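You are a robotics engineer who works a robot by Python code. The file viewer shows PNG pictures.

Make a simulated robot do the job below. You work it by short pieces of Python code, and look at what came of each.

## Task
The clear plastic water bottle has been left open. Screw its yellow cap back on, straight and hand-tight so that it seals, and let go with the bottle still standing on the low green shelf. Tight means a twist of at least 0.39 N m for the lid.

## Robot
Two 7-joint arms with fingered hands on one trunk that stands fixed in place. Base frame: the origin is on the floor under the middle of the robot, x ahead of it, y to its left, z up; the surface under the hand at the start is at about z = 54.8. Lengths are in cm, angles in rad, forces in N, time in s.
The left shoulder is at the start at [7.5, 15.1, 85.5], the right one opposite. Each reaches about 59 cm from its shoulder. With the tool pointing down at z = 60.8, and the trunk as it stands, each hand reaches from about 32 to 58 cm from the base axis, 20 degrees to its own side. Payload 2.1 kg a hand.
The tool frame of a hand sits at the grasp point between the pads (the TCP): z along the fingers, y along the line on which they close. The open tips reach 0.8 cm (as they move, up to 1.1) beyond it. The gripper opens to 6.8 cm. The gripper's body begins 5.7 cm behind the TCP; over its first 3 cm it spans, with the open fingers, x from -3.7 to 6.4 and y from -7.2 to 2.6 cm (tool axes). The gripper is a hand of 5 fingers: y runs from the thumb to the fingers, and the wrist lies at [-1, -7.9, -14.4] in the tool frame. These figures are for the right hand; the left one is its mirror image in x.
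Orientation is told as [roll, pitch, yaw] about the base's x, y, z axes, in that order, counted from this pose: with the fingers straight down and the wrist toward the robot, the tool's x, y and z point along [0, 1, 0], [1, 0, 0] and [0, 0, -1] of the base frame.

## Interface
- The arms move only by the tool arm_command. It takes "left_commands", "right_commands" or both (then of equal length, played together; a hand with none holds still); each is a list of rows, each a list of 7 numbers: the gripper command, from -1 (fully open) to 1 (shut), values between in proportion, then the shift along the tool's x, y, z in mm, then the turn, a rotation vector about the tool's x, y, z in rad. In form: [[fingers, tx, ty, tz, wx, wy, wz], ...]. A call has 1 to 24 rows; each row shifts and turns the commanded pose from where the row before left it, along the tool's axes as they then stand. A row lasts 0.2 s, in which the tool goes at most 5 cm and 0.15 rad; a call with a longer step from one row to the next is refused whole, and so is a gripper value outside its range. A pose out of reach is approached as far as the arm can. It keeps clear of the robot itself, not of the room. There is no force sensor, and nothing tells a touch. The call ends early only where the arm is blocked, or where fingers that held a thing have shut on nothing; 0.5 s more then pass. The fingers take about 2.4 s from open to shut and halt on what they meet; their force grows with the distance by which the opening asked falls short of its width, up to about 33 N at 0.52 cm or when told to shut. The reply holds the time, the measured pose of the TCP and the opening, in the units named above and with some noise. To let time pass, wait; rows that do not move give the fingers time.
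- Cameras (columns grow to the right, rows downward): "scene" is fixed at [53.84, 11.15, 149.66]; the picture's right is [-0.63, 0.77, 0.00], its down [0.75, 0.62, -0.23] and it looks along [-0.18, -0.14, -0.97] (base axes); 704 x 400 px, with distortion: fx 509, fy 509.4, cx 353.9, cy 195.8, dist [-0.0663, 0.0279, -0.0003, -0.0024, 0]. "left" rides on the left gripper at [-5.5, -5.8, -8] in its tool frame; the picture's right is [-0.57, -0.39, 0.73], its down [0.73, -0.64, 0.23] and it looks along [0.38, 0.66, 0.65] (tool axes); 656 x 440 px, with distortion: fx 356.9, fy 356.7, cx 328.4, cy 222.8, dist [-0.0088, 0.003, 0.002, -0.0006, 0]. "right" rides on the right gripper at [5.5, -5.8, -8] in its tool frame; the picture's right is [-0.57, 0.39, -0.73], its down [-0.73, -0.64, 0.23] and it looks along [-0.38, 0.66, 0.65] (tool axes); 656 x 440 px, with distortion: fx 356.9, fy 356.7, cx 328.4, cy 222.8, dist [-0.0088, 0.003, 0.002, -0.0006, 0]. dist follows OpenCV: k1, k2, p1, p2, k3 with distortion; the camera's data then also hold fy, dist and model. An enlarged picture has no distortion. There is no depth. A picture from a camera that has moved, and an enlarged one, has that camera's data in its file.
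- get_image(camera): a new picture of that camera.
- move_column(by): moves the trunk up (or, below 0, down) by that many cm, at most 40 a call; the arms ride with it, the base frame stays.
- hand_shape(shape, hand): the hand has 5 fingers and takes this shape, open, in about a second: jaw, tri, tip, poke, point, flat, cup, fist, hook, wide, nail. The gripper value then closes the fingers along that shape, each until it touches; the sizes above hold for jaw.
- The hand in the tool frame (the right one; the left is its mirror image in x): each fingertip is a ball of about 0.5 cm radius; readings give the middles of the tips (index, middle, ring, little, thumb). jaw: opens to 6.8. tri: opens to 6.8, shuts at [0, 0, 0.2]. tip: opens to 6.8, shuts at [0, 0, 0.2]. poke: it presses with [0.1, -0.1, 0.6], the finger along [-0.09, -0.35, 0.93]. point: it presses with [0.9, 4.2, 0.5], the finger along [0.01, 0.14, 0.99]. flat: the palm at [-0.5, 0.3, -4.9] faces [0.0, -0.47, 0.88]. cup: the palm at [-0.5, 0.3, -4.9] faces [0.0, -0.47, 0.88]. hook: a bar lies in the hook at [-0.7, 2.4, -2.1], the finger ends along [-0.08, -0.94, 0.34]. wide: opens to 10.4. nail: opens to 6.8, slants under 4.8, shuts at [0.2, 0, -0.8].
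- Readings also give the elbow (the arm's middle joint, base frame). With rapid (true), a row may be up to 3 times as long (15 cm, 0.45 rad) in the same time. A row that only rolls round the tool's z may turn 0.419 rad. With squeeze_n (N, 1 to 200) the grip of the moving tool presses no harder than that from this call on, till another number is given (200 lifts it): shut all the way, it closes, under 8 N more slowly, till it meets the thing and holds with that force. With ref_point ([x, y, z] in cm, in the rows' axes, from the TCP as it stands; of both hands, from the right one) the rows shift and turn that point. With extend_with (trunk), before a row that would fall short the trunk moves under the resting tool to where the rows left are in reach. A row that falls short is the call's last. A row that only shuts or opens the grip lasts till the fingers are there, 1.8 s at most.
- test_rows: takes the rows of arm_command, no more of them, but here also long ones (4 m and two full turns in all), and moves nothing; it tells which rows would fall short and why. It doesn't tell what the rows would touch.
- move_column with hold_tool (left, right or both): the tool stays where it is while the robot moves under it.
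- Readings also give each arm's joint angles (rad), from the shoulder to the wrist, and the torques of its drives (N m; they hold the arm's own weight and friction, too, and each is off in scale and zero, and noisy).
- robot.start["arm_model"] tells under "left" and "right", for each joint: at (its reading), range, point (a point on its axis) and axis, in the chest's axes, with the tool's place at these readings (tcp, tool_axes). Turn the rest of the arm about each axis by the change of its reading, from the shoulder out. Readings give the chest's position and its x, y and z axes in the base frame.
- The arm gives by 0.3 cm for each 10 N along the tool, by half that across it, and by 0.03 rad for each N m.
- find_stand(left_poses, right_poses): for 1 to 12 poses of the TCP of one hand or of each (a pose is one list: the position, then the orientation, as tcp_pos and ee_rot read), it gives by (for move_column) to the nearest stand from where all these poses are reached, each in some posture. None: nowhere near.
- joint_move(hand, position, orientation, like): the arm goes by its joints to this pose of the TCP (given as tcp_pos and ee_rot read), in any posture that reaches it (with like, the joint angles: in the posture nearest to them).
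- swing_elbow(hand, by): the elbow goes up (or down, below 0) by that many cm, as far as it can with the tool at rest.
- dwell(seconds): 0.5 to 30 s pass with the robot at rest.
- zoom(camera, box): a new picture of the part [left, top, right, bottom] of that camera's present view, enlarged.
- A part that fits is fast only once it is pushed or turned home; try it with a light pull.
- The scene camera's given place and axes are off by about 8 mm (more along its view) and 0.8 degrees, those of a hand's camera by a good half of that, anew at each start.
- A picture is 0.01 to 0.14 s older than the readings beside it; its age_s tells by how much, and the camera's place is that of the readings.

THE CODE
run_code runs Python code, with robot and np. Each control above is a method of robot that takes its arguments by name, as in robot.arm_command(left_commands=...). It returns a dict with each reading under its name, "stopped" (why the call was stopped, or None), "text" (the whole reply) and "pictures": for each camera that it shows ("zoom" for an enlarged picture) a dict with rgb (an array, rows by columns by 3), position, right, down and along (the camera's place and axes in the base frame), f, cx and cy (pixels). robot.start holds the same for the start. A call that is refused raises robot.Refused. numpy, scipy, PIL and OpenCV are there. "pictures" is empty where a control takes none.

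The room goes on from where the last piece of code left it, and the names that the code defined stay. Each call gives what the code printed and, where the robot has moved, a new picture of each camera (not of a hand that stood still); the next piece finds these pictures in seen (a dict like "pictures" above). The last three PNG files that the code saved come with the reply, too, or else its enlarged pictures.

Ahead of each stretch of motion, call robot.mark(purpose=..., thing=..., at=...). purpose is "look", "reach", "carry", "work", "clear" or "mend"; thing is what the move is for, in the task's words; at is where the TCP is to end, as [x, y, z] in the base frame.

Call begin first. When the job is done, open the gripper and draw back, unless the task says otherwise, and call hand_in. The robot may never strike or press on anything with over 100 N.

Request:
begin()

```text
The code runs in /workdir/runs/start0.
time: 0.0
left_tcp_pos: [34.4, 21.09, 98.84]
left_ee_rot: [0.001, 0.001, 0.002]
left_finger_gap: 6.77
left_shape: jaw
left_fingertips: [[-0.4, 3.8, 0.24], [0.74, 3.86, 0.25], [1.79, 3.9, -0.06], [2.83, 3.68, -1.21], [0.05, -3.87, 0.1]]
left_joint angles: [2.562, 0.897, -1.197, 1.504, 1.604, -2.019, 0.627]
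left_joint torques: [3.72, -1.82, 0.93, -0.54, -0.11, 0.18, 0.02]
left_elbow: [18.31, 30.42, 96.82]
right_tcp_pos: [39.26, -13.56, 89.84]
right_ee_rot: [-0.002, 0.002, 0.0]
right_finger_gap: 6.78
right_shape: jaw
right_fingertips: [[0.42, 3.77, 0.14], [-0.77, 3.88, 0.33], [-1.85, 3.93, -0.03], [-2.73, 3.67, -1.21], [0.05, -3.9, 0.07]]
right_joint angles: [1.97, 0.695, -0.841, 1.81, 1.264, -2.019, 0.904]
right_joint torques: [5.26, 0.0, 1.72, -0.52, -0.15, 0.12, 0.01]
right_elbow: [25.05, -27.48, 89.8]
trunk travel left (down, up): [-9.9, 80.5]
chest position: [6.03, 0.01, 85.91]
chest axes: [[0.968, -0.0003, -0.251], [0.0002, 1.0, -0.0004], [0.251, 0.0003, 0.968]]
at 0 s; pictures: scene, right, left
```

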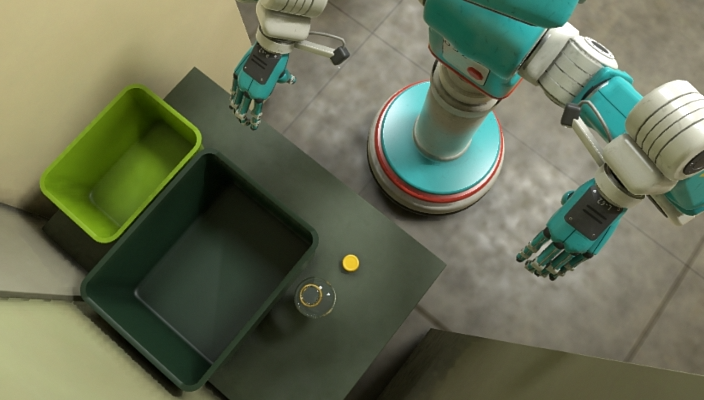

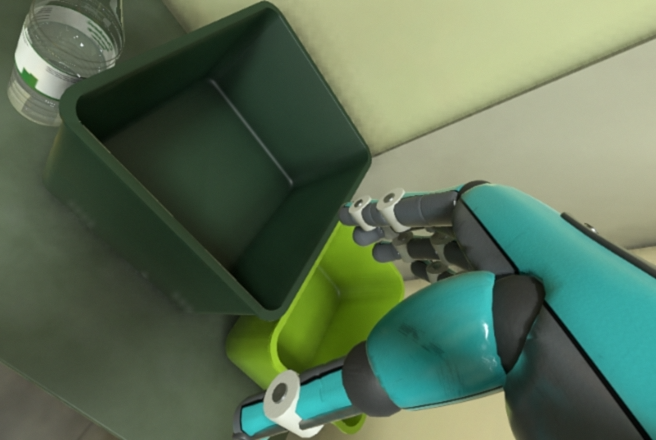

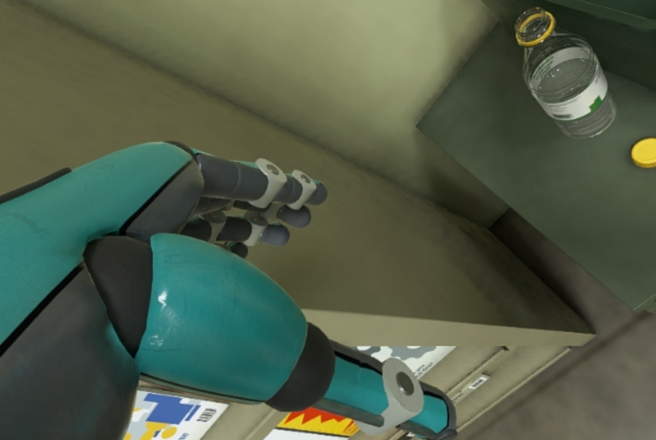

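```python
import json
s=robot.start
print(s.keys())
for k,p in s['pictures'].items():
    print(k,{a:(b if a!='rgb' else b.shape) for a,b in p.items()})
print(s['arm_model'])
z1=robot.zoom(camera='scene',box=[270,235,390,335])
z2=robot.zoom(camera='left',box=[480,0,656,190])
z3=robot.zoom(camera='right',box=[0,0,180,160])
for z in (z1,z2,z3):
    print({a:(b if a!='rgb' else b.shape) for a,b in z['pictures']['zoom'].items()})
```

```text
dict_keys(['stopped', 'text', 'time', 'left_tcp_pos', 'left_ee_rot', 'left_finger_gap', 'left_shape', 'left_fingertips', 'left_joint angles', 'left_joint torques', 'left_elbow', 'right_tcp_pos', 'right_ee_rot', 'right_finger_gap', 'right_shape', 'right_fingertips', 'right_joint angles', 'right_joint torques', 'right_elbow', 'trunk travel left (down, up)', 'chest position', 'chest axes', 'pictures', 'arm_model'])
scene {'position': array([ 53.84,  11.15, 149.66]), 'right': array([-0.6343,  0.7731,  0.    ]), 'down': array([ 0.7529,  0.6178, -0.227 ]), 'along': array([-0.1755, -0.144 , -0.9739]), 'f': 509.0, 'cx': 353.9, 'cy': 195.8, 'fy': 509.4, 'dist': array([-0.0663,  0.0279, -0.0003, -0.0024,  0.    ]), 'model': 'radial', 'age_s': 0.103, 'rgb': (400, 704, 3)}
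right {'position': array([33.48, -7.91, 97.74]), 'right': array([ 0.3884, -0.5654,  0.7276]), 'down': array([-0.641 , -0.733 , -0.2274]), 'along': array([ 0.662 , -0.3781, -0.6471]), 'f': 356.9, 'cx': 328.4, 'cy': 222.8, 'fy': 356.7, 'dist': array([-0.0088,  0.003 ,  0.002 , -0.0006,  0.    ]), 'model': 'radial', 'age_s': 0.111, 'rgb': (440, 656, 3)}
left {'position': array([ 28.48,  15.67, 106.79]), 'right': array([-0.3865, -0.5662, -0.728 ]), 'down': array([-0.6412,  0.7323, -0.2292]), 'along': array([ 0.6629,  0.3782, -0.6461]), 'f': 356.9, 'cx': 328.4, 'cy': 222.8, 'fy': 356.7, 'dist': array([-0.0088,  0.003 ,  0.002 , -0.0006,  0.    ]), 'model': 'radial', 'age_s': 0.122, 'rgb': (440, 656, 3)}
{'left': {'at': [2.56249, 0.89675, -1.19817, 1.50517, 1.60361, -2.019, 0.62692], 'range': [[-1.15192, 2.96706], [-0.40143, 2.56563], [-2.56563, 2.56563], [0.03491, 2.51327], [-2.86234, 2.86234], [-2.00713, 2.00713], [-3.00197, 3.00197]], 'point': [[1.54, 9.13, -0.05], [1.54, 15.05, -0.05], [3.76, 20.17, 3.39], [9.16, 30.63, 13.46], [10.72, 29.29, 20.08], [12.25, 22.04, 31.61], [16.57, 22.04, 28.21]], 'axis': [[0.0001, -1.0, -0.0004], [-0.8399, -0.0003, 0.5428], [-0.3387, -0.7811, -0.5246], [0.9366, -0.2271, -0.2667], [-0.1112, 0.5291, -0.8412], [-0.3627, -0.8097, -0.4614], [-0.7857, -0.0006, 0.6186]], 'slides': [False, False, False, False, False, False, False], 'tcp': [23.58, 21.06, 19.72], 'tool_axes': [[-0.0003, 1.0, 0.0005], [0.9669, 0.0002, 0.2552], [0.2552, 0.0006, -0.9669]]}, 'right': {'at': [1.97048, 0.69377, -0.84195, 1.80991, 1.26309, -2.0197, 0.90373], 'range': [[-1.15192, 2.96706], [-0.40143, 2.56563], [-2.56563, 2.56563], [0.03491, 2.51327], [-2.86234, 2.86234], [-2.00713, 2.00713], [-3.00197, 3.00197]], 'point': [[1.54, -9.2, -0.06], [1.54, -15.12, -0.06], [6.17,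 -19.31, 1.92], [17.42, -27.63, 8.58], [19.29, -24.3, 14.36], [19.34, -14.59, 24.04], [23.66, -14.59, 20.63]], 'axis': [[0.0001, -1.0, -0.0004], [0.3941, 0.0004, -0.9191], [0.7066, -0.6396, 0.3028], [-0.6854, -0.5123, 0.5175], [0.0035, 0.7083, 0.7059], [0.4864, -0.618, 0.6177], [0.7857, 0.0, -0.6187]], 'slides': [False, False, False, False, False, False, False], 'tcp': [30.67, -13.6, 12.15], 'tool_axes': [[-0.0006, 1.0, -0.0007], [0.9669, 0.0008, 0.2551], [0.2551, -0.0006, -0.9669]]}}
{'position': array([ 53.84,  11.15, 149.66]), 'right': array([-0.6343,  0.7731,  0.    ]), 'down': array([ 0.7529,  0.6178, -0.227 ]), 'along': array([-0.1755, -0.144 , -0.9739]), 'f': 2004.3, 'cx': 446.1, 'cy': -154.3, 'age_s': 0.103, 'rgb': (397, 704, 3)}
{'position': array([ 28.48,  15.67, 106.79]), 'right': array([-0.3865, -0.5662, -0.728 ]), 'down': array([-0.6412,  0.7323, -0.2292]), 'along': array([ 0.6629,  0.3782, -0.6461]), 'f': 820.5, 'cx': -114.6, 'cy': 519.6, 'age_s': 0.122, 'rgb': (444, 656, 3)}
{'position': array([33.48, -7.91, 97.74]), 'right': array([ 0.3884, -0.5654,  0.7276]), 'down': array([-0.641 , -0.733 , -0.2274]), 'along': array([ 0.662 , -0.3781, -0.6471]), 'f': 974.8, 'cx': 915.2, 'cy': 615.9, 'age_s': 0.111, 'rgb': (444, 656, 3)}
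at 0 s; pictures: 002_zoom.png, 003_zoom.png, 004_zoom.png
```

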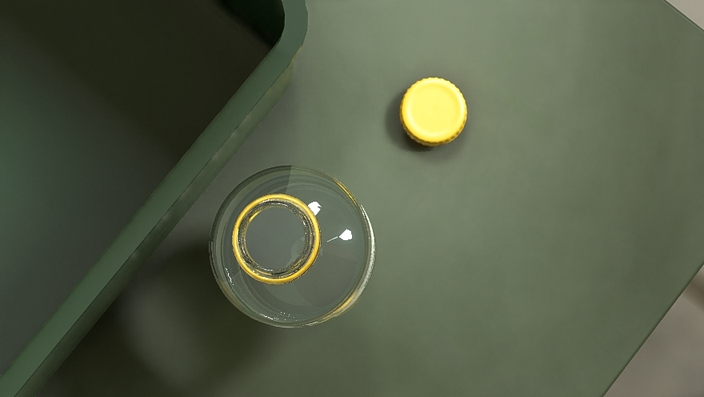

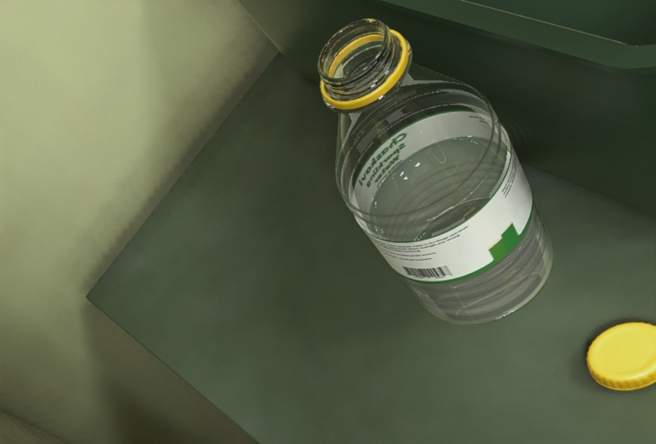

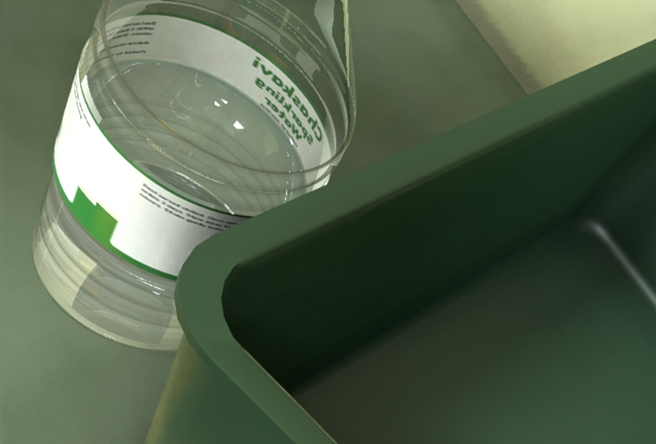

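```python
import cv2
from PIL import Image, ImageDraw
from scipy.spatial.transform import Rotation as Rot
np.set_printoptions(precision=3,suppress=True)
def ray(p,u,v):
    fx=p['f'];fy=p.get('fy',fx)
    if p.get('dist') is not None:
        K=np.array([[fx,0,p['cx']],[0,fy,p['cy']],[0,0,1.]])
        x,y=cv2.undistortPoints(np.array([[[u,v]]],float),K,np.array(p['dist'],float))[0,0]
    else: x=(u-p['cx'])/fx;y=(v-p['cy'])/fy
    d=np.array(p['right'])*x+np.array(p['down'])*y+np.array(p['along'])
    return np.array(p['position'],float),d/np.linalg.norm(d)
def atz(p,u,v,z):
    o,d=ray(p,u,v);return o+d*(z-o[2])/d[2]
def proj(p,X):
    X=np.atleast_2d(X)-p['position']
    c=np.stack([X@p['right'],X@p['down'],X@p['along']],1)
    fx=p['f'];fy=p.get('fy',fx)
    K=np.array([[fx,0,p['cx']],[0,fy,p['cy']],[0,0,1.]])
    d=np.array(p['dist'],float) if p.get('dist') is not None else np.zeros(5)
    return cv2.projectPoints(c.astype(float),np.zeros(3),np.zeros(3),K,d)[0][:,0]
def tri(rs):
    A=np.zeros((3,3));b=np.zeros(3)
    for o,d in rs:
        M=np.eye(3)-np.outer(d,d);A+=M;b+=M@o
    X=np.linalg.solve(A,b)
    return X,[np.linalg.norm(np.cross(X-o,d)) for o,d in rs]
S=s['pictures']['scene'];L=s['pictures']['left'];Rr=s['pictures']['right']
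Z1,Z2,Z3=[z['pictures']['zoom'] for z in (z1,z2,z3)]
print('ring',tri([ray(Z1,276.5,239),ray(Z2,366,69)]))
print('cap top',tri([ray(Z1,434,109),ray(Z2,628,350)]))
print('shelf corner',tri([ray(S,446,265),ray(L,637,312)]), atz(S,446,265,54.8), atz(L,637,312,54.8))
print('shelf far corner',atz(L,417,126,54.8),atz(S,195,67,54.8),atz(S,345,399,54.8))
print('bin corner',tri([ray(S,318,238),ray(Rr,62,95)]),tri([ray(S,205,148),ray(Rr,272,320)]),tri([ray(S,190,391),ray(Rr,270,2)]))
print('bottle base',atz(Z2,490,275,54.8),atz(Z3,140,265,54.8))
za=robot.zoom(camera='scene',box=[285,265,345,325])
zb=robot.zoom(camera='left',box=[500,0,590,70])
zc=robot.zoom(camera='scene',box=[325,243,375,283])
```

```text
ring (array([55.559,  4.092, 74.477]), [np.float64(0.5796744536899632), np.float64(0.5796744536899542)])
cap top (array([46.848,  4.399, 55.343]), [np.float64(0.43373029654816364), np.float64(0.433730296548162)])
shelf corner (array([35.417, 18.789, 51.367]), [np.float64(0.27314649968201005), np.float64(0.2731464996820092)]) [36.082 18.786 54.8  ] [34.962 18.341 54.8  ]
shelf far corner [78.864 18.24  54.8  ] [ 36.442 -45.247  54.8  ] [66.209 19.311 54.8  ]
bin corner (array([48.303, -0.445, 70.606]), [np.float64(0.1657512558806937), np.float64(0.16575125588068304)]) (array([ 48.715, -25.445,  68.289]), [np.float64(0.06970141706164068), np.float64(0.0697014170616372)]) (array([78.111, -0.398, 69.856]), [np.float64(0.16833521280193336), np.float64(0.16833521280193572)])
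bottle base [55.042  3.663 54.8  ] [55.398  4.68  54.8  ]
at 0 s; pictures: 005_zoom.png, 006_zoom.png, 007_zoom.png
```

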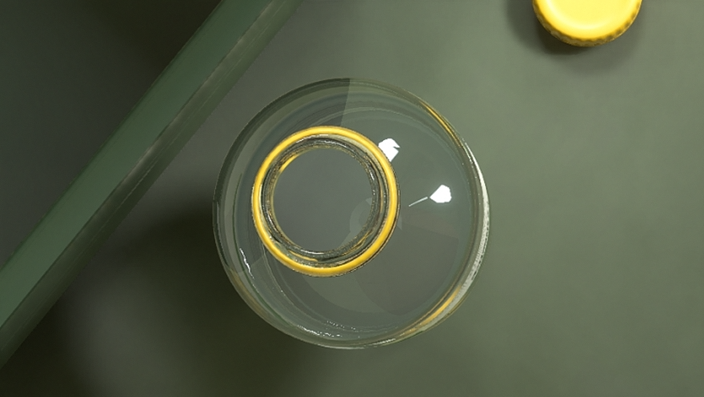

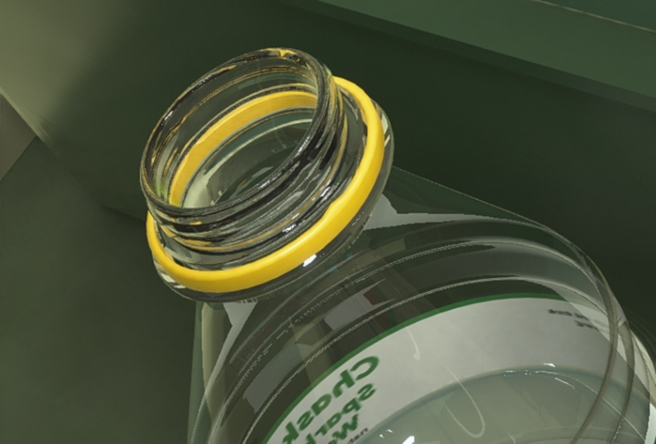

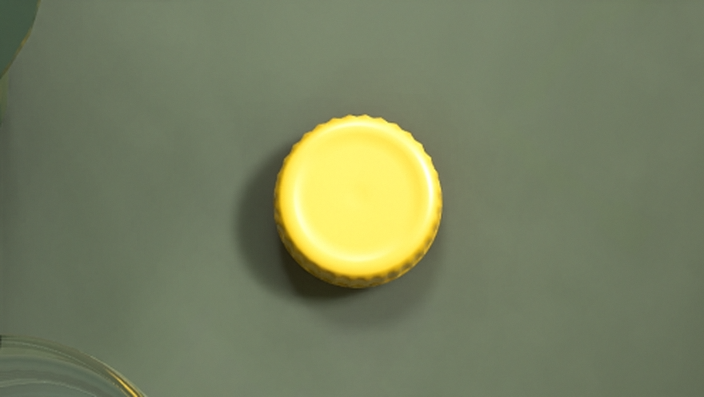

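```python
ZA,ZB,ZC=[z['pictures']['zoom'] for z in (za,zb,zc)]
for Z in (ZA,ZB,ZC): print(Z['f'])
X,e=tri([ray(ZA,325.5,201),ray(ZB,266,185)]);print('ring',X,e)
print('ring dia', np.linalg.norm(atz(ZA,252,201,X[2])-atz(ZA,399,201,X[2])))
X2,e=tri([ray(ZA,321,197),ray(ZB,238,135)]);print('mouth',X2,e)
print('body dia', [np.linalg.norm(atz(ZA,348,78,z)-atz(ZA,348,345,z)) for z in (66,70)])
print('cap dia', np.linalg.norm(atz(ZC,274,200,56)-atz(ZC,442,200,56)), atz(ZC,358,196,56))
print('cab floor corner',atz(S,431,328,0),atz(L,594,334,0),tri([ray(S,431,328),ray(L,594,334)]))
# cabinet vertical edge: planes
def plane(p,a,b):
    o,d1=ray(p,*a);o,d2=ray(p,*b);n=np.cross(d1,d2);return o,n/np.linalg.norm(n)
o1,n1=plane(S,(431,328),(703,373)); o2,n2=plane(L,(594,334),(305,310))
for z in (0,50,80,110):
    A=np.array([n1,n2,[0,0,1]]);print(np.linalg.solve(A,[n1@o1,n2@o2,z]))
print('cab floor edge',atz(S,375,399,0),atz(L,490,229,0))
print(atz(L,590,345,0), atz(L,530,440,0))
Image.fromarray(S['rgb']).resize((1408,800),Image.LANCZOS).save('a.png')
Image.fromarray(L['rgb']).resize((1312,880),Image.LANCZOS).save('b.png')
Image.fromarray(Rr['rgb']).resize((1312,880),Image.LANCZOS).save('c.png')
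```

```text
3339.5
2211.2
5023.6
ring [55.564  4.121 74.511] [np.float64(0.5581217092668347), np.float64(0.5581217092668378)]
ring dia 3.248060933900934
mouth [55.529  4.108 75.802] [np.float64(0.5522959159310767), np.float64(0.5522959159310794)]
body dia [np.float64(6.441392992094385), np.float64(6.133413408441766)]
cap dia 3.119832302718387 [47.093  4.844 56.   ]
cab floor corner [42.885 30.778  0.   ] [43.21  31.169  0.   ] (array([42.991, 30.746,  1.646]), [np.float64(0.18306243285434518), np.float64(0.18306243285434393)])
[42.876 30.792  0.   ]
[42.652 31.081 50.   ]
[42.517 31.254 80.   ]
[ 42.383  31.428 110.   ]
cab floor edge [68.063 30.508  0.   ] [80.388 30.228  0.   ]
[41.915 33.646 -0.   ] [33.212 60.525  0.   ]
at 0 s; pictures: a.png, b.png, c.png
```

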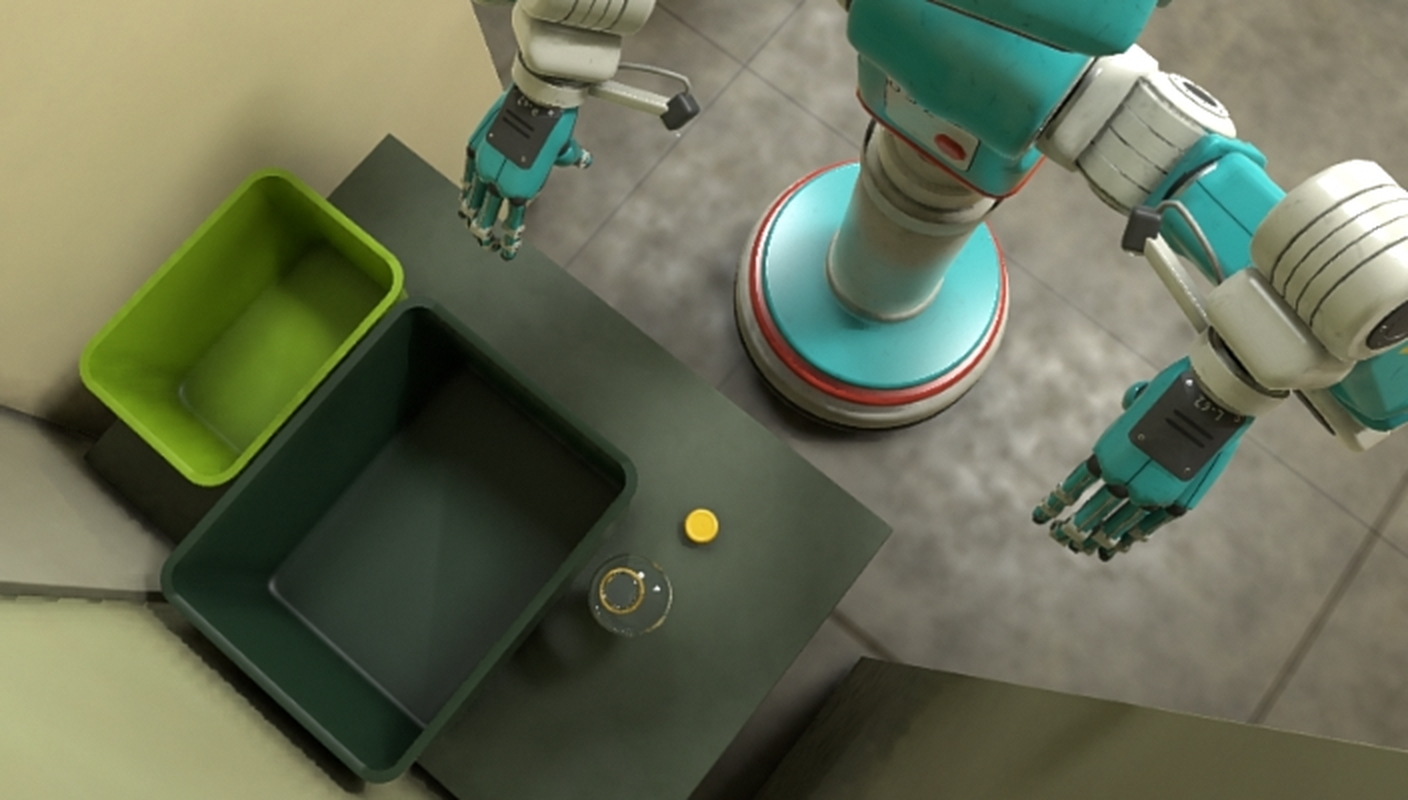

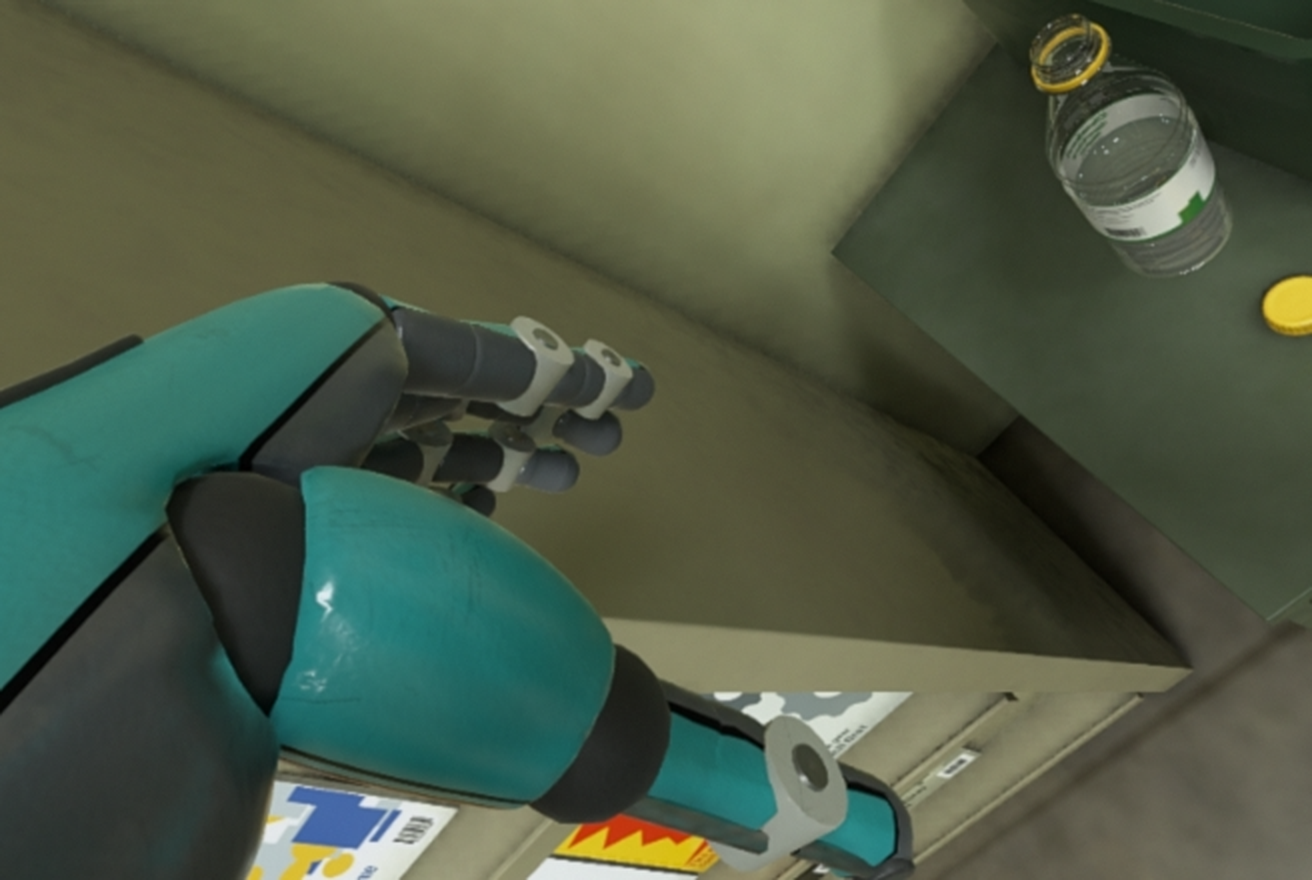

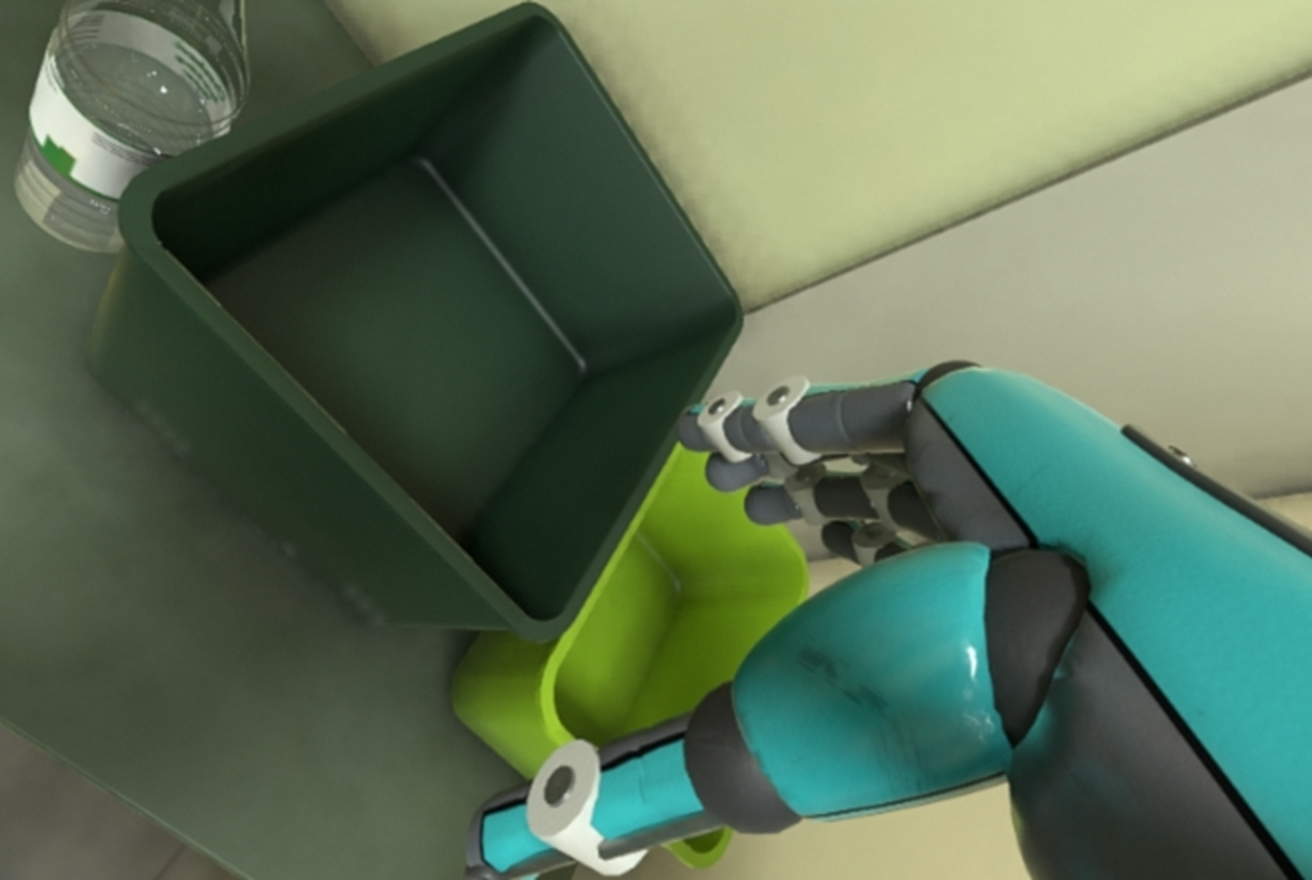

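```python
from scipy.optimize import least_squares
AM=s['arm_model']
R0=np.array([[0,1,0],[1,0,0],[0,0,-1.]]).T
def rpy2R(r): return Rot.from_euler('xyz',r).as_matrix()@R0
def R2rpy(R): return Rot.from_matrix(R@R0.T).as_euler('xyz')
def fk(h,q,st):
    m=AM[h];R=np.eye(3);t=np.zeros(3);pts=[]
    for i in range(7):
        a=np.array(m['axis'][i]);a/=np.linalg.norm(a);p=np.array(m['point'][i])
        pts.append(R@p+t)
        Ri=Rot.from_rotvec(a*(q[i]-m['at'][i])).as_matrix()
        t=R@(p-Ri@p)+t;R=R@Ri
    C=np.array(st['chest axes']).T;c=np.array(st['chest position'])
    return C@(R@np.array(m['tcp'])+t)+c, C@R@np.array(m['tool_axes']).T, np.array(pts)@C.T+c
for h in ('left','right'):
    p,R,pts=fk(h,s[h+'_joint angles'],s);print(p,R2rpy(R));print(pts)
def ik(h,p,R,st,q0,w=0.01):
    lo,hi=np.array(AM[h]['range']).T
    def f(q):
        a,B,_=fk(h,q,st);return np.r_[a-p,20*Rot.from_matrix(B@R.T).as_rotvec(),w*(q-q0)]
    r=least_squares(f,np.clip(q0,lo+1e-3,hi-1e-3),bounds=(lo,hi))
    return r.x,np.linalg.norm(r.fun[:6])
for P in ([55.5,4.1,76],[52,3,76]):
  q=np.array(s['right_joint angles'])
  for yaw in range(-60,181,20):
    q,e=ik('right',np.array(P),rpy2R([0,0,np.radians(yaw)]),s,q)
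    print(P,yaw,round(e,2),q)
for yaw in range(-60,181,20):
    r=robot.find_stand(right_poses=[[55.5,4.1,76,0,0,float(np.radians(yaw))]])
    print(yaw,r['text'])
```

```text
[33.808 21.077 99.083] [-0.002 -0.004  0.   ]
[[  7.51    9.14   85.471]
 [  7.511  15.06   85.469]
 [ 10.525  20.181  88.237]
 [ 18.282  30.646  96.621]
 [ 21.452  29.318 102.641]
 [ 25.826  22.091 113.434]
 [ 29.154  22.08  109.058]]
[ 38.762 -13.616  89.983] [ 0.001 -0.004  0.   ]
[[  7.504  -9.19   85.469]
 [  7.503 -15.11   85.471]
 [ 12.476 -19.307  86.224]
 [ 25.026 -27.646  89.845]
 [ 28.29  -24.323  94.973]
 [ 30.779 -14.62  104.335]
 [ 34.105 -14.617  99.95 ]]
[55.5, 4.1, 76] -60 6.29 [ 1.928 -0.401 -1.57   0.265  0.969 -1.531  1.662]
[55.5, 4.1, 76] -40 4.27 [ 1.937 -0.397 -1.64   0.241  1.061 -1.364  1.36 ]
[55.5, 4.1, 76] -20 2.62 [ 1.939 -0.36  -1.636  0.241  1.151 -1.208  1.025]
[55.5, 4.1, 76] 0 1.59 [ 1.933 -0.308 -1.564  0.241  1.256 -1.078  0.627]
[55.5, 4.1, 76] 20 1.38 [ 1.917 -0.247 -1.448  0.241  1.391 -1.007  0.169]
[55.5, 4.1, 76] 40 2.05 [ 1.894 -0.193 -1.308  0.241  1.519 -1.019 -0.299]
[55.5, 4.1, 76] 60 3.44 [ 1.869 -0.156 -1.138  0.241  1.565 -1.108 -0.716]
[55.5, 4.1, 76] 80 5.31 [ 1.853 -0.136 -1.018  0.241  1.584 -1.236 -1.069]
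[55.5, 4.1, 76] 100 7.42 [ 1.853 -0.128 -1.007  0.241  1.641 -1.373 -1.378]
[55.5, 4.1, 76] 120 9.53 [ 1.866 -0.13  -1.073  0.241  1.714 -1.508 -1.667]
[55.5, 4.1, 76] 140 11.44 [ 1.889 -0.146 -1.191  0.241  1.78  -1.637 -1.96 ]
[55.5, 4.1, 76] 160 12.94 [ 1.915 -0.178 -1.317  0.241  1.798 -1.753 -2.273]
[55.5, 4.1, 76] 180 13.85 [ 1.935 -0.224 -1.403  0.241  1.72  -1.85  -2.616]
[52, 3, 76] -60 3.56 [ 1.942 -0.401 -1.571  0.303  0.994 -1.645  1.676]
[52, 3, 76] -40 1.5 [ 1.946 -0.401 -1.57   0.27   1.011 -1.486  1.361]
[52, 3, 76] -20 0.0 [ 1.944 -0.271 -1.537  0.462  1.05  -1.377  1.113]
[52, 3, 76] 0 0.0 [ 1.922 -0.053 -1.495  0.797  1.1   -1.272  0.902]
[52, 3, 76] 20 0.0 [ 1.885  0.034 -1.417  0.845  1.218 -1.155  0.502]
[52, 3, 76] 40 0.0 [ 1.849  0.016 -1.289  0.691  1.396 -1.128 -0.043]
[52, 3, 76] 60 0.58 [ 1.884 -0.149 -1.122  0.241  1.566 -1.214 -0.715]
[52, 3, 76] 80 2.49 [ 1.867 -0.127 -1.034  0.241  1.615 -1.336 -1.063]
[52, 3, 76] 100 4.61 [ 1.865 -0.119 -1.027  0.241  1.674 -1.469 -1.367]
[52, 3, 76] 120 6.72 [ 1.876 -0.124 -1.102  0.241  1.756 -1.601 -1.654]
[52, 3, 76] 140 8.62 [ 1.9   -0.142 -1.246  0.241  1.851 -1.724 -1.945]
[52, 3, 76] 160 10.11 [ 1.933 -0.176 -1.437  0.241  1.937 -1.832 -2.26 ]
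[52, 3, 76] 180 11.01 [ 1.957 -0.225 -1.561  0.241  1.902 -1.924 -2.601]
-60 by: None
-40 by: None
-20 by: None
0 by: None
20 by: None
40 by: None
60 by: None
80 by: None
100 by: None
120 by: None
140 by: None
160 by: None
180 by: None
at 0 s; pictures: scene
```

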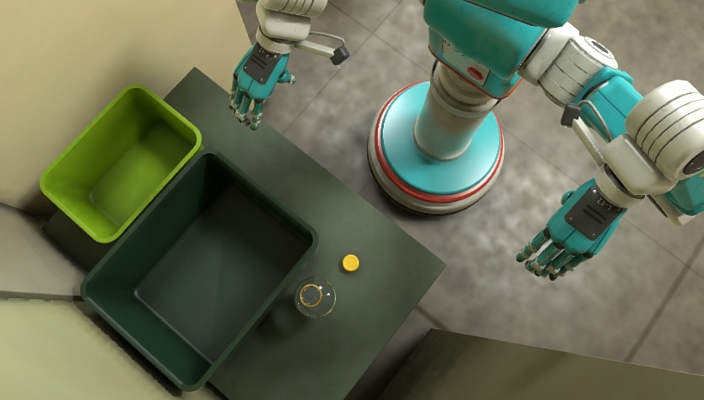

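```python
def zrot(a): return Rot.from_euler('z',a).as_matrix()
for P in ([48,3,77],[45,3,77],[43,0,77],[43,-3,77],[42,-6,77]):
  ok=[]
  for rng in (range(20,201,10),range(10,-131,-10)):
    q=np.array([1.885,0.2,-1.417,1.2,1.218,-1.4,0.5])
    for yaw in rng:
      q,e=ik('right',np.array(P),rpy2R([0,0,np.radians(yaw)]),s,q)
      if e<0.05 and q[3]>0.45: ok.append((yaw,q.copy()))
      else: break
  ok.sort(key=lambda a:a[0])
  print(P,ok[0],ok[-1])
def Rleft(a,tilt=0):
    a=np.radians(a);z=np.array([np.cos(a),-np.sin(a),0]);y=np.array([np.sin(a),np.cos(a),0]);return np.array([np.cross(y,z),y,z]).T
for P in ([55.9,3.6,66.5],[51,12,67],[43,0,66.5],[43,-3,66.5]):
  for a in (40,50,60,70,80,90):
    q,e=ik('left',np.array(P),Rleft(a),s,np.array([0.8,0.3,-0.3,1.2,0,0,0.]))
    print(P,a,round(e,2),q,fk('left',q,s)[2][3])
# bottle profile overlay
im=Image.fromarray(Z2['rgb']).resize((1312,888));d=ImageDraw.Draw(im)
c=atz(ZB,266,185,74.5);print(c)
th=np.linspace(0,2*np.pi,60)
for z,r in ((54.8,3.0),(60,3.2),(65,3.2),(68,3.2),(70,3.2),(74.5,1.62),(75.8,1.3)):
    P=np.stack([c[0]+r*np.cos(th),c[1]+r*np.sin(th),0*th+z],1)
    d.line([tuple(x) for x in proj(Z2,P)*2],fill='red')
im.save('a.png')
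```

```text
[48, 3, 77] (-40, array([ 1.948, -0.227, -1.463,  0.74 ,  0.943, -1.749,  1.564])) (80, array([ 1.842, -0.009, -1.099,  0.555,  1.663, -1.407, -0.856]))
[45, 3, 77] (-60, array([ 1.943, -0.31 , -1.434,  0.687,  0.949, -1.98 ,  1.872])) (100, array([ 1.83 , -0.001, -1.089,  0.598,  1.765, -1.577, -1.114]))
[43, 0, 77] (-90, array([ 2.119, -0.365, -2.032,  0.513,  1.722, -2.007,  2.272])) (120, array([ 1.839,  0.039, -1.111,  0.584,  1.854, -1.797, -1.43 ]))
[43, -3, 77] (-100, array([ 2.164, -0.262, -2.144,  0.616,  1.889, -2.007,  2.416])) (120, array([ 1.817,  0.166, -1.118,  0.707,  1.885, -1.819, -1.422]))
[42, -6, 77] (-120, array([ 2.23 , -0.222, -2.448,  0.636,  2.29 , -2.007,  2.633])) (140, array([ 1.915,  0.128, -1.382,  0.515,  2.069, -2.007, -1.862]))
[55.9, 3.6, 66.5] 40 0.0 [ 0.748 -0.29   0.081  1.056  0.641  0.027  0.637] [19.781  9.001 68.267]
[55.9, 3.6, 66.5] 50 0.0 [ 0.792 -0.027 -0.25   1.034  0.836  0.002  0.84 ] [20.896 13.836 68.076]
[55.9, 3.6, 66.5] 60 0.0 [ 0.863 -0.207  0.267  0.929  1.38  -0.49  -0.147] [21.906 11.225 69.305]
[55.9, 3.6, 66.5] 70 0.0 [ 1.008 -0.16   0.428  0.701  1.358 -0.738 -0.261] [24.147 12.61  71.312]
[55.9, 3.6, 66.5] 80 0.59 [ 1.222  0.018  0.087  0.241  1.834 -0.835 -0.48 ] [26.988 15.677 75.298]
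[55.9, 3.6, 66.5] 90 2.32 [ 1.249  0.069 -0.108  0.241  1.915 -0.936 -0.39 ] [27.224 16.279 75.819]
[51, 12, 67] 40 0.0 [ 0.471 -0.124  0.143  1.549  0.674 -0.265  0.76 ] [14.755 12.71  64.85 ]
[51, 12, 67] 50 0.0 [ 0.504  0.181 -0.082  1.488  0.996 -0.225  0.785] [15.398 18.782 65.292]
[51, 12, 67] 60 0.0 [ 0.577  0.08   0.147  1.374  1.38  -0.578  0.259] [16.905 17.176 65.71 ]
[51, 12, 67] 70 0.0 [ 0.696  0.069  0.278  1.202  1.443 -0.864  0.105] [19.115 17.253 66.93 ]
[51, 12, 67] 80 0.0 [ 0.855  0.091  0.383  0.949  1.438 -1.114 -0.027] [21.792 17.993 69.019]
[51, 12, 67] 90 0.0 [ 1.136  0.16   0.584  0.439  1.272 -1.334 -0.277] [25.401 19.911 73.653]
[43, 0, 66.5] 40 0.0 [ 0.237 -0.015 -0.534  1.791  1.948  0.521 -0.449] [ 9.458 13.447 63.634]
[43, 0, 66.5] 50 0.0 [ 0.123 -0.335 -0.13   1.82   0.549 -0.243  0.685] [ 7.446  7.565 64.806]
[43, 0, 66.5] 60 0.0 [ 0.206 -0.1   -0.205  1.807  0.711 -0.308  0.775] [ 9.081 12.36  63.712]
[43, 0, 66.5] 70 0.0 [ 0.33   0.172 -0.354  1.75   0.985 -0.273  0.798] [11.663 17.935 64.076]
[43, 0, 66.5] 80 0.0 [ 0.379  0.099 -0.199  1.652  1.391 -0.57   0.356] [12.809 16.714 64.201]
[43, 0, 66.5] 90 0.0 [ 0.472  0.034 -0.069  1.513  1.48  -0.869  0.214] [14.814 15.634 64.745]
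[43, -3, 66.5] 40 0.0 [ 0.168 -0.281 -0.415  1.701  1.747  0.347 -0.495] [ 8.168  8.028 64.654]
[43, -3, 66.5] 50 0.0 [ 0.129 -0.401 -0.192  1.749  0.379 -0.171  0.78 ] [ 7.614  6.082 65.406]
[43, -3, 66.5] 60 0.0 [ 0.209 -0.215 -0.232  1.752  0.639 -0.284  0.729] [ 9.14   9.823 64.184]
[43, -3, 66.5] 70 0.0 [ 0.329  0.031 -0.353  1.711  0.874 -0.296  0.776] [11.647 14.849 63.882]
[43, -3, 66.5] 80 0.0 [ 0.412  0.086 -0.325  1.627  1.316 -0.452  0.428] [13.432 16.125 64.328]
[43, -3, 66.5] 90 0.0 [ 0.481 -0.016 -0.145  1.498  1.428 -0.79   0.226] [14.99  14.34  64.812]
[55.42   3.577 74.5  ]
at 0 s; pictures: a.png
```

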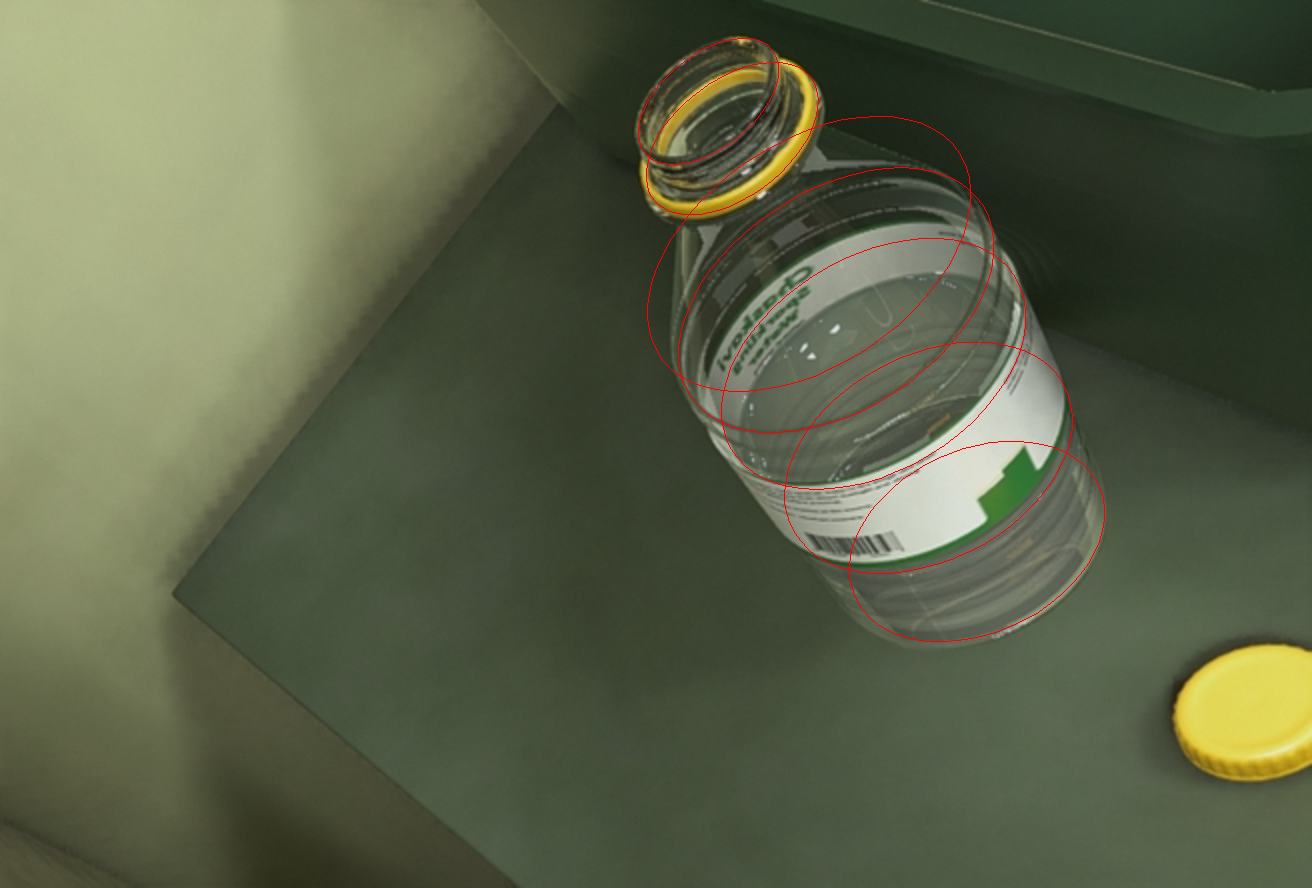

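```python
from scipy.spatial.transform import Slerp
from scipy.interpolate import PchipInterpolator
cmd={h:[np.array(s[h+'_tcp_pos']),rpy2R([0,0,0]),-1.0] for h in ('left','right')}
def spline(h,wps,n,ease=True,start=None):
    """wps: list of (pos,R,grip); n poses on a smooth path"""
    W=[tuple(start or cmd[h])]+list(wps)
    P=np.array([w[0] for w in W],float);Rs=Rot.from_matrix([w[1] for w in W]);G=[w[2] for w in W]
    d=[max(np.linalg.norm(P[i+1]-P[i])/4,(Rs[i].inv()*Rs[i+1]).magnitude()/0.14,1e-3) for i in range(len(W)-1)]
    t=np.r_[0,np.cumsum(d)];t/=t[-1]
    v=np.ones(n)
    if ease and n>=6: v[0]=v[-1]=0.4;v[1]=v[-2]=0.8
    u=np.clip(np.cumsum(v)/v.sum(),0,1)
    return list(zip(PchipInterpolator(t,P)(u),Slerp(t,Rs)(u).as_matrix(),np.interp(u,t,G)))
def torows(h,poses):
    p,R,_=cmd[h];rows=[]
    for q,B,g in poses:
        rows.append([float(g)]+[float(x) for x in R.T@(q-p)*10]+[float(x) for x in Rot.from_matrix(R.T@B).as_rotvec()]);p,R=q,B
    return rows
log=[]
def rep(r,hs=('left','right')):
    print('t',r['time'],'stopped',r['stopped'],'chest',r['chest position'])
    for h in hs:
        print(h,r[h+'_tcp_pos'],r[h+'_ee_rot'],'cmd',cmd[h][0],R2rpy(cmd[h][1]),'gap',r[h+'_finger_gap'])
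        print('  tips',r[h+'_fingertips']);print('  q',r[h+'_joint angles'],'tau',r[h+'_joint torques'],'elbow',r[h+'_elbow'])
def go(left=None,right=None,quiet=False,**kw):
    global last
    a={}
    if left: a['left_commands']=torows('left',left)
    if right: a['right_commands']=torows('right',right)
    r=robot.arm_command(**a,**kw)
    if left: cmd['left']=list(left[-1])
    if right: cmd['right']=list(right[-1])
    last=r;log.append(r)
    if not quiet: rep(r,[h for h,x in (('left',left),('right',right)) if x])
    if r['stopped']: print(r['text'])
    return r
def Ry(deg): return rpy2R([0,0,np.radians(deg)])
def gval(gap,mx=6.8): return 1-2*gap/mx
pr=spline('right',[([41.5,1.5,77],Ry(0),-0.7),([45.5,4.8,61.5],Ry(0),gval(5)),([47,4.6,55.8],Ry(0),gval(5))],16)
print(robot.test_rows(right_commands=torows('right',pr))['text'])
pl=spline('left',[([48,16,70],Rleft(60),-1),([55.9,3.4,66.5],Rleft(60),-1)],22)
pl+= [(np.array([42.9,0.3,67]),Rleft(65),-1)]
print(Rot.from_matrix(R0.T@Rleft(60)).magnitude())
print(robot.test_rows(left_commands=torows('left',pl))['text'])
pr=[(np.array([42.5,1,80]),Ry(0),0)]+[(np.array([42.5,1,77]),Ry(y),0) for y in (30,60,90,100,110,60,0,-30,-50,-60,-70,-80,-90)]
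print(robot.test_rows(right_commands=torows('right',pr))['text'])
def tipsW(r,h):
    return np.array(r[h+'_fingertips'])@rpy2R(r[h+'_ee_rot']).T+np.array(r[h+'_tcp_pos'])
def drawtips(p,T,name,sc=2):
    im=Image.fromarray(p['rgb']);im=im.resize((im.width*sc,im.height*sc),Image.LANCZOS);d=ImageDraw.Draw(im)
    for X in T:
        u,v=(proj(p,X)[0]+.5)*sc;rr=0.5*p['f']/((X-p['position'])@p['along'])*sc
        d.ellipse([u-rr,v-rr,u+rr,v+rr],outline='red')
    im.save(name)
drawtips(Rr,tipsW(s,'right'),'a.png');drawtips(L,tipsW(s,'left'),'b.png');drawtips(S,np.r_[tipsW(s,'left'),tipsW(s,'right')],'c.png')
```

```text
every row is in reach
right fingertips at the last pose, as now bent (base frame): [[50.6, 5.0, 55.6], [50.7, 3.9, 55.5], [50.7, 2.8, 55.8], [50.5, 1.8, 57.0], [42.9, 4.6, 55.7]]
1.6378338249998234
every row is in reach
left fingertips at the last pose, as now bent (base frame): [[46.2, 1.7, 67.5], [46.4, 1.7, 66.4], [46.2, 1.9, 65.3], [45.5, 2.9, 64.3], [39.2, -1.4, 67.1]]
every row is in reach
right fingertips at the last pose, as now bent (base frame): [[42.7, -2.8, 76.8], [41.6, -2.9, 76.7], [40.5, -2.9, 77.0], [39.5, -2.7, 78.2], [42.3, 4.9, 76.9]]
at 0 s; pictures: scene, a.png, b.png, c.png
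```

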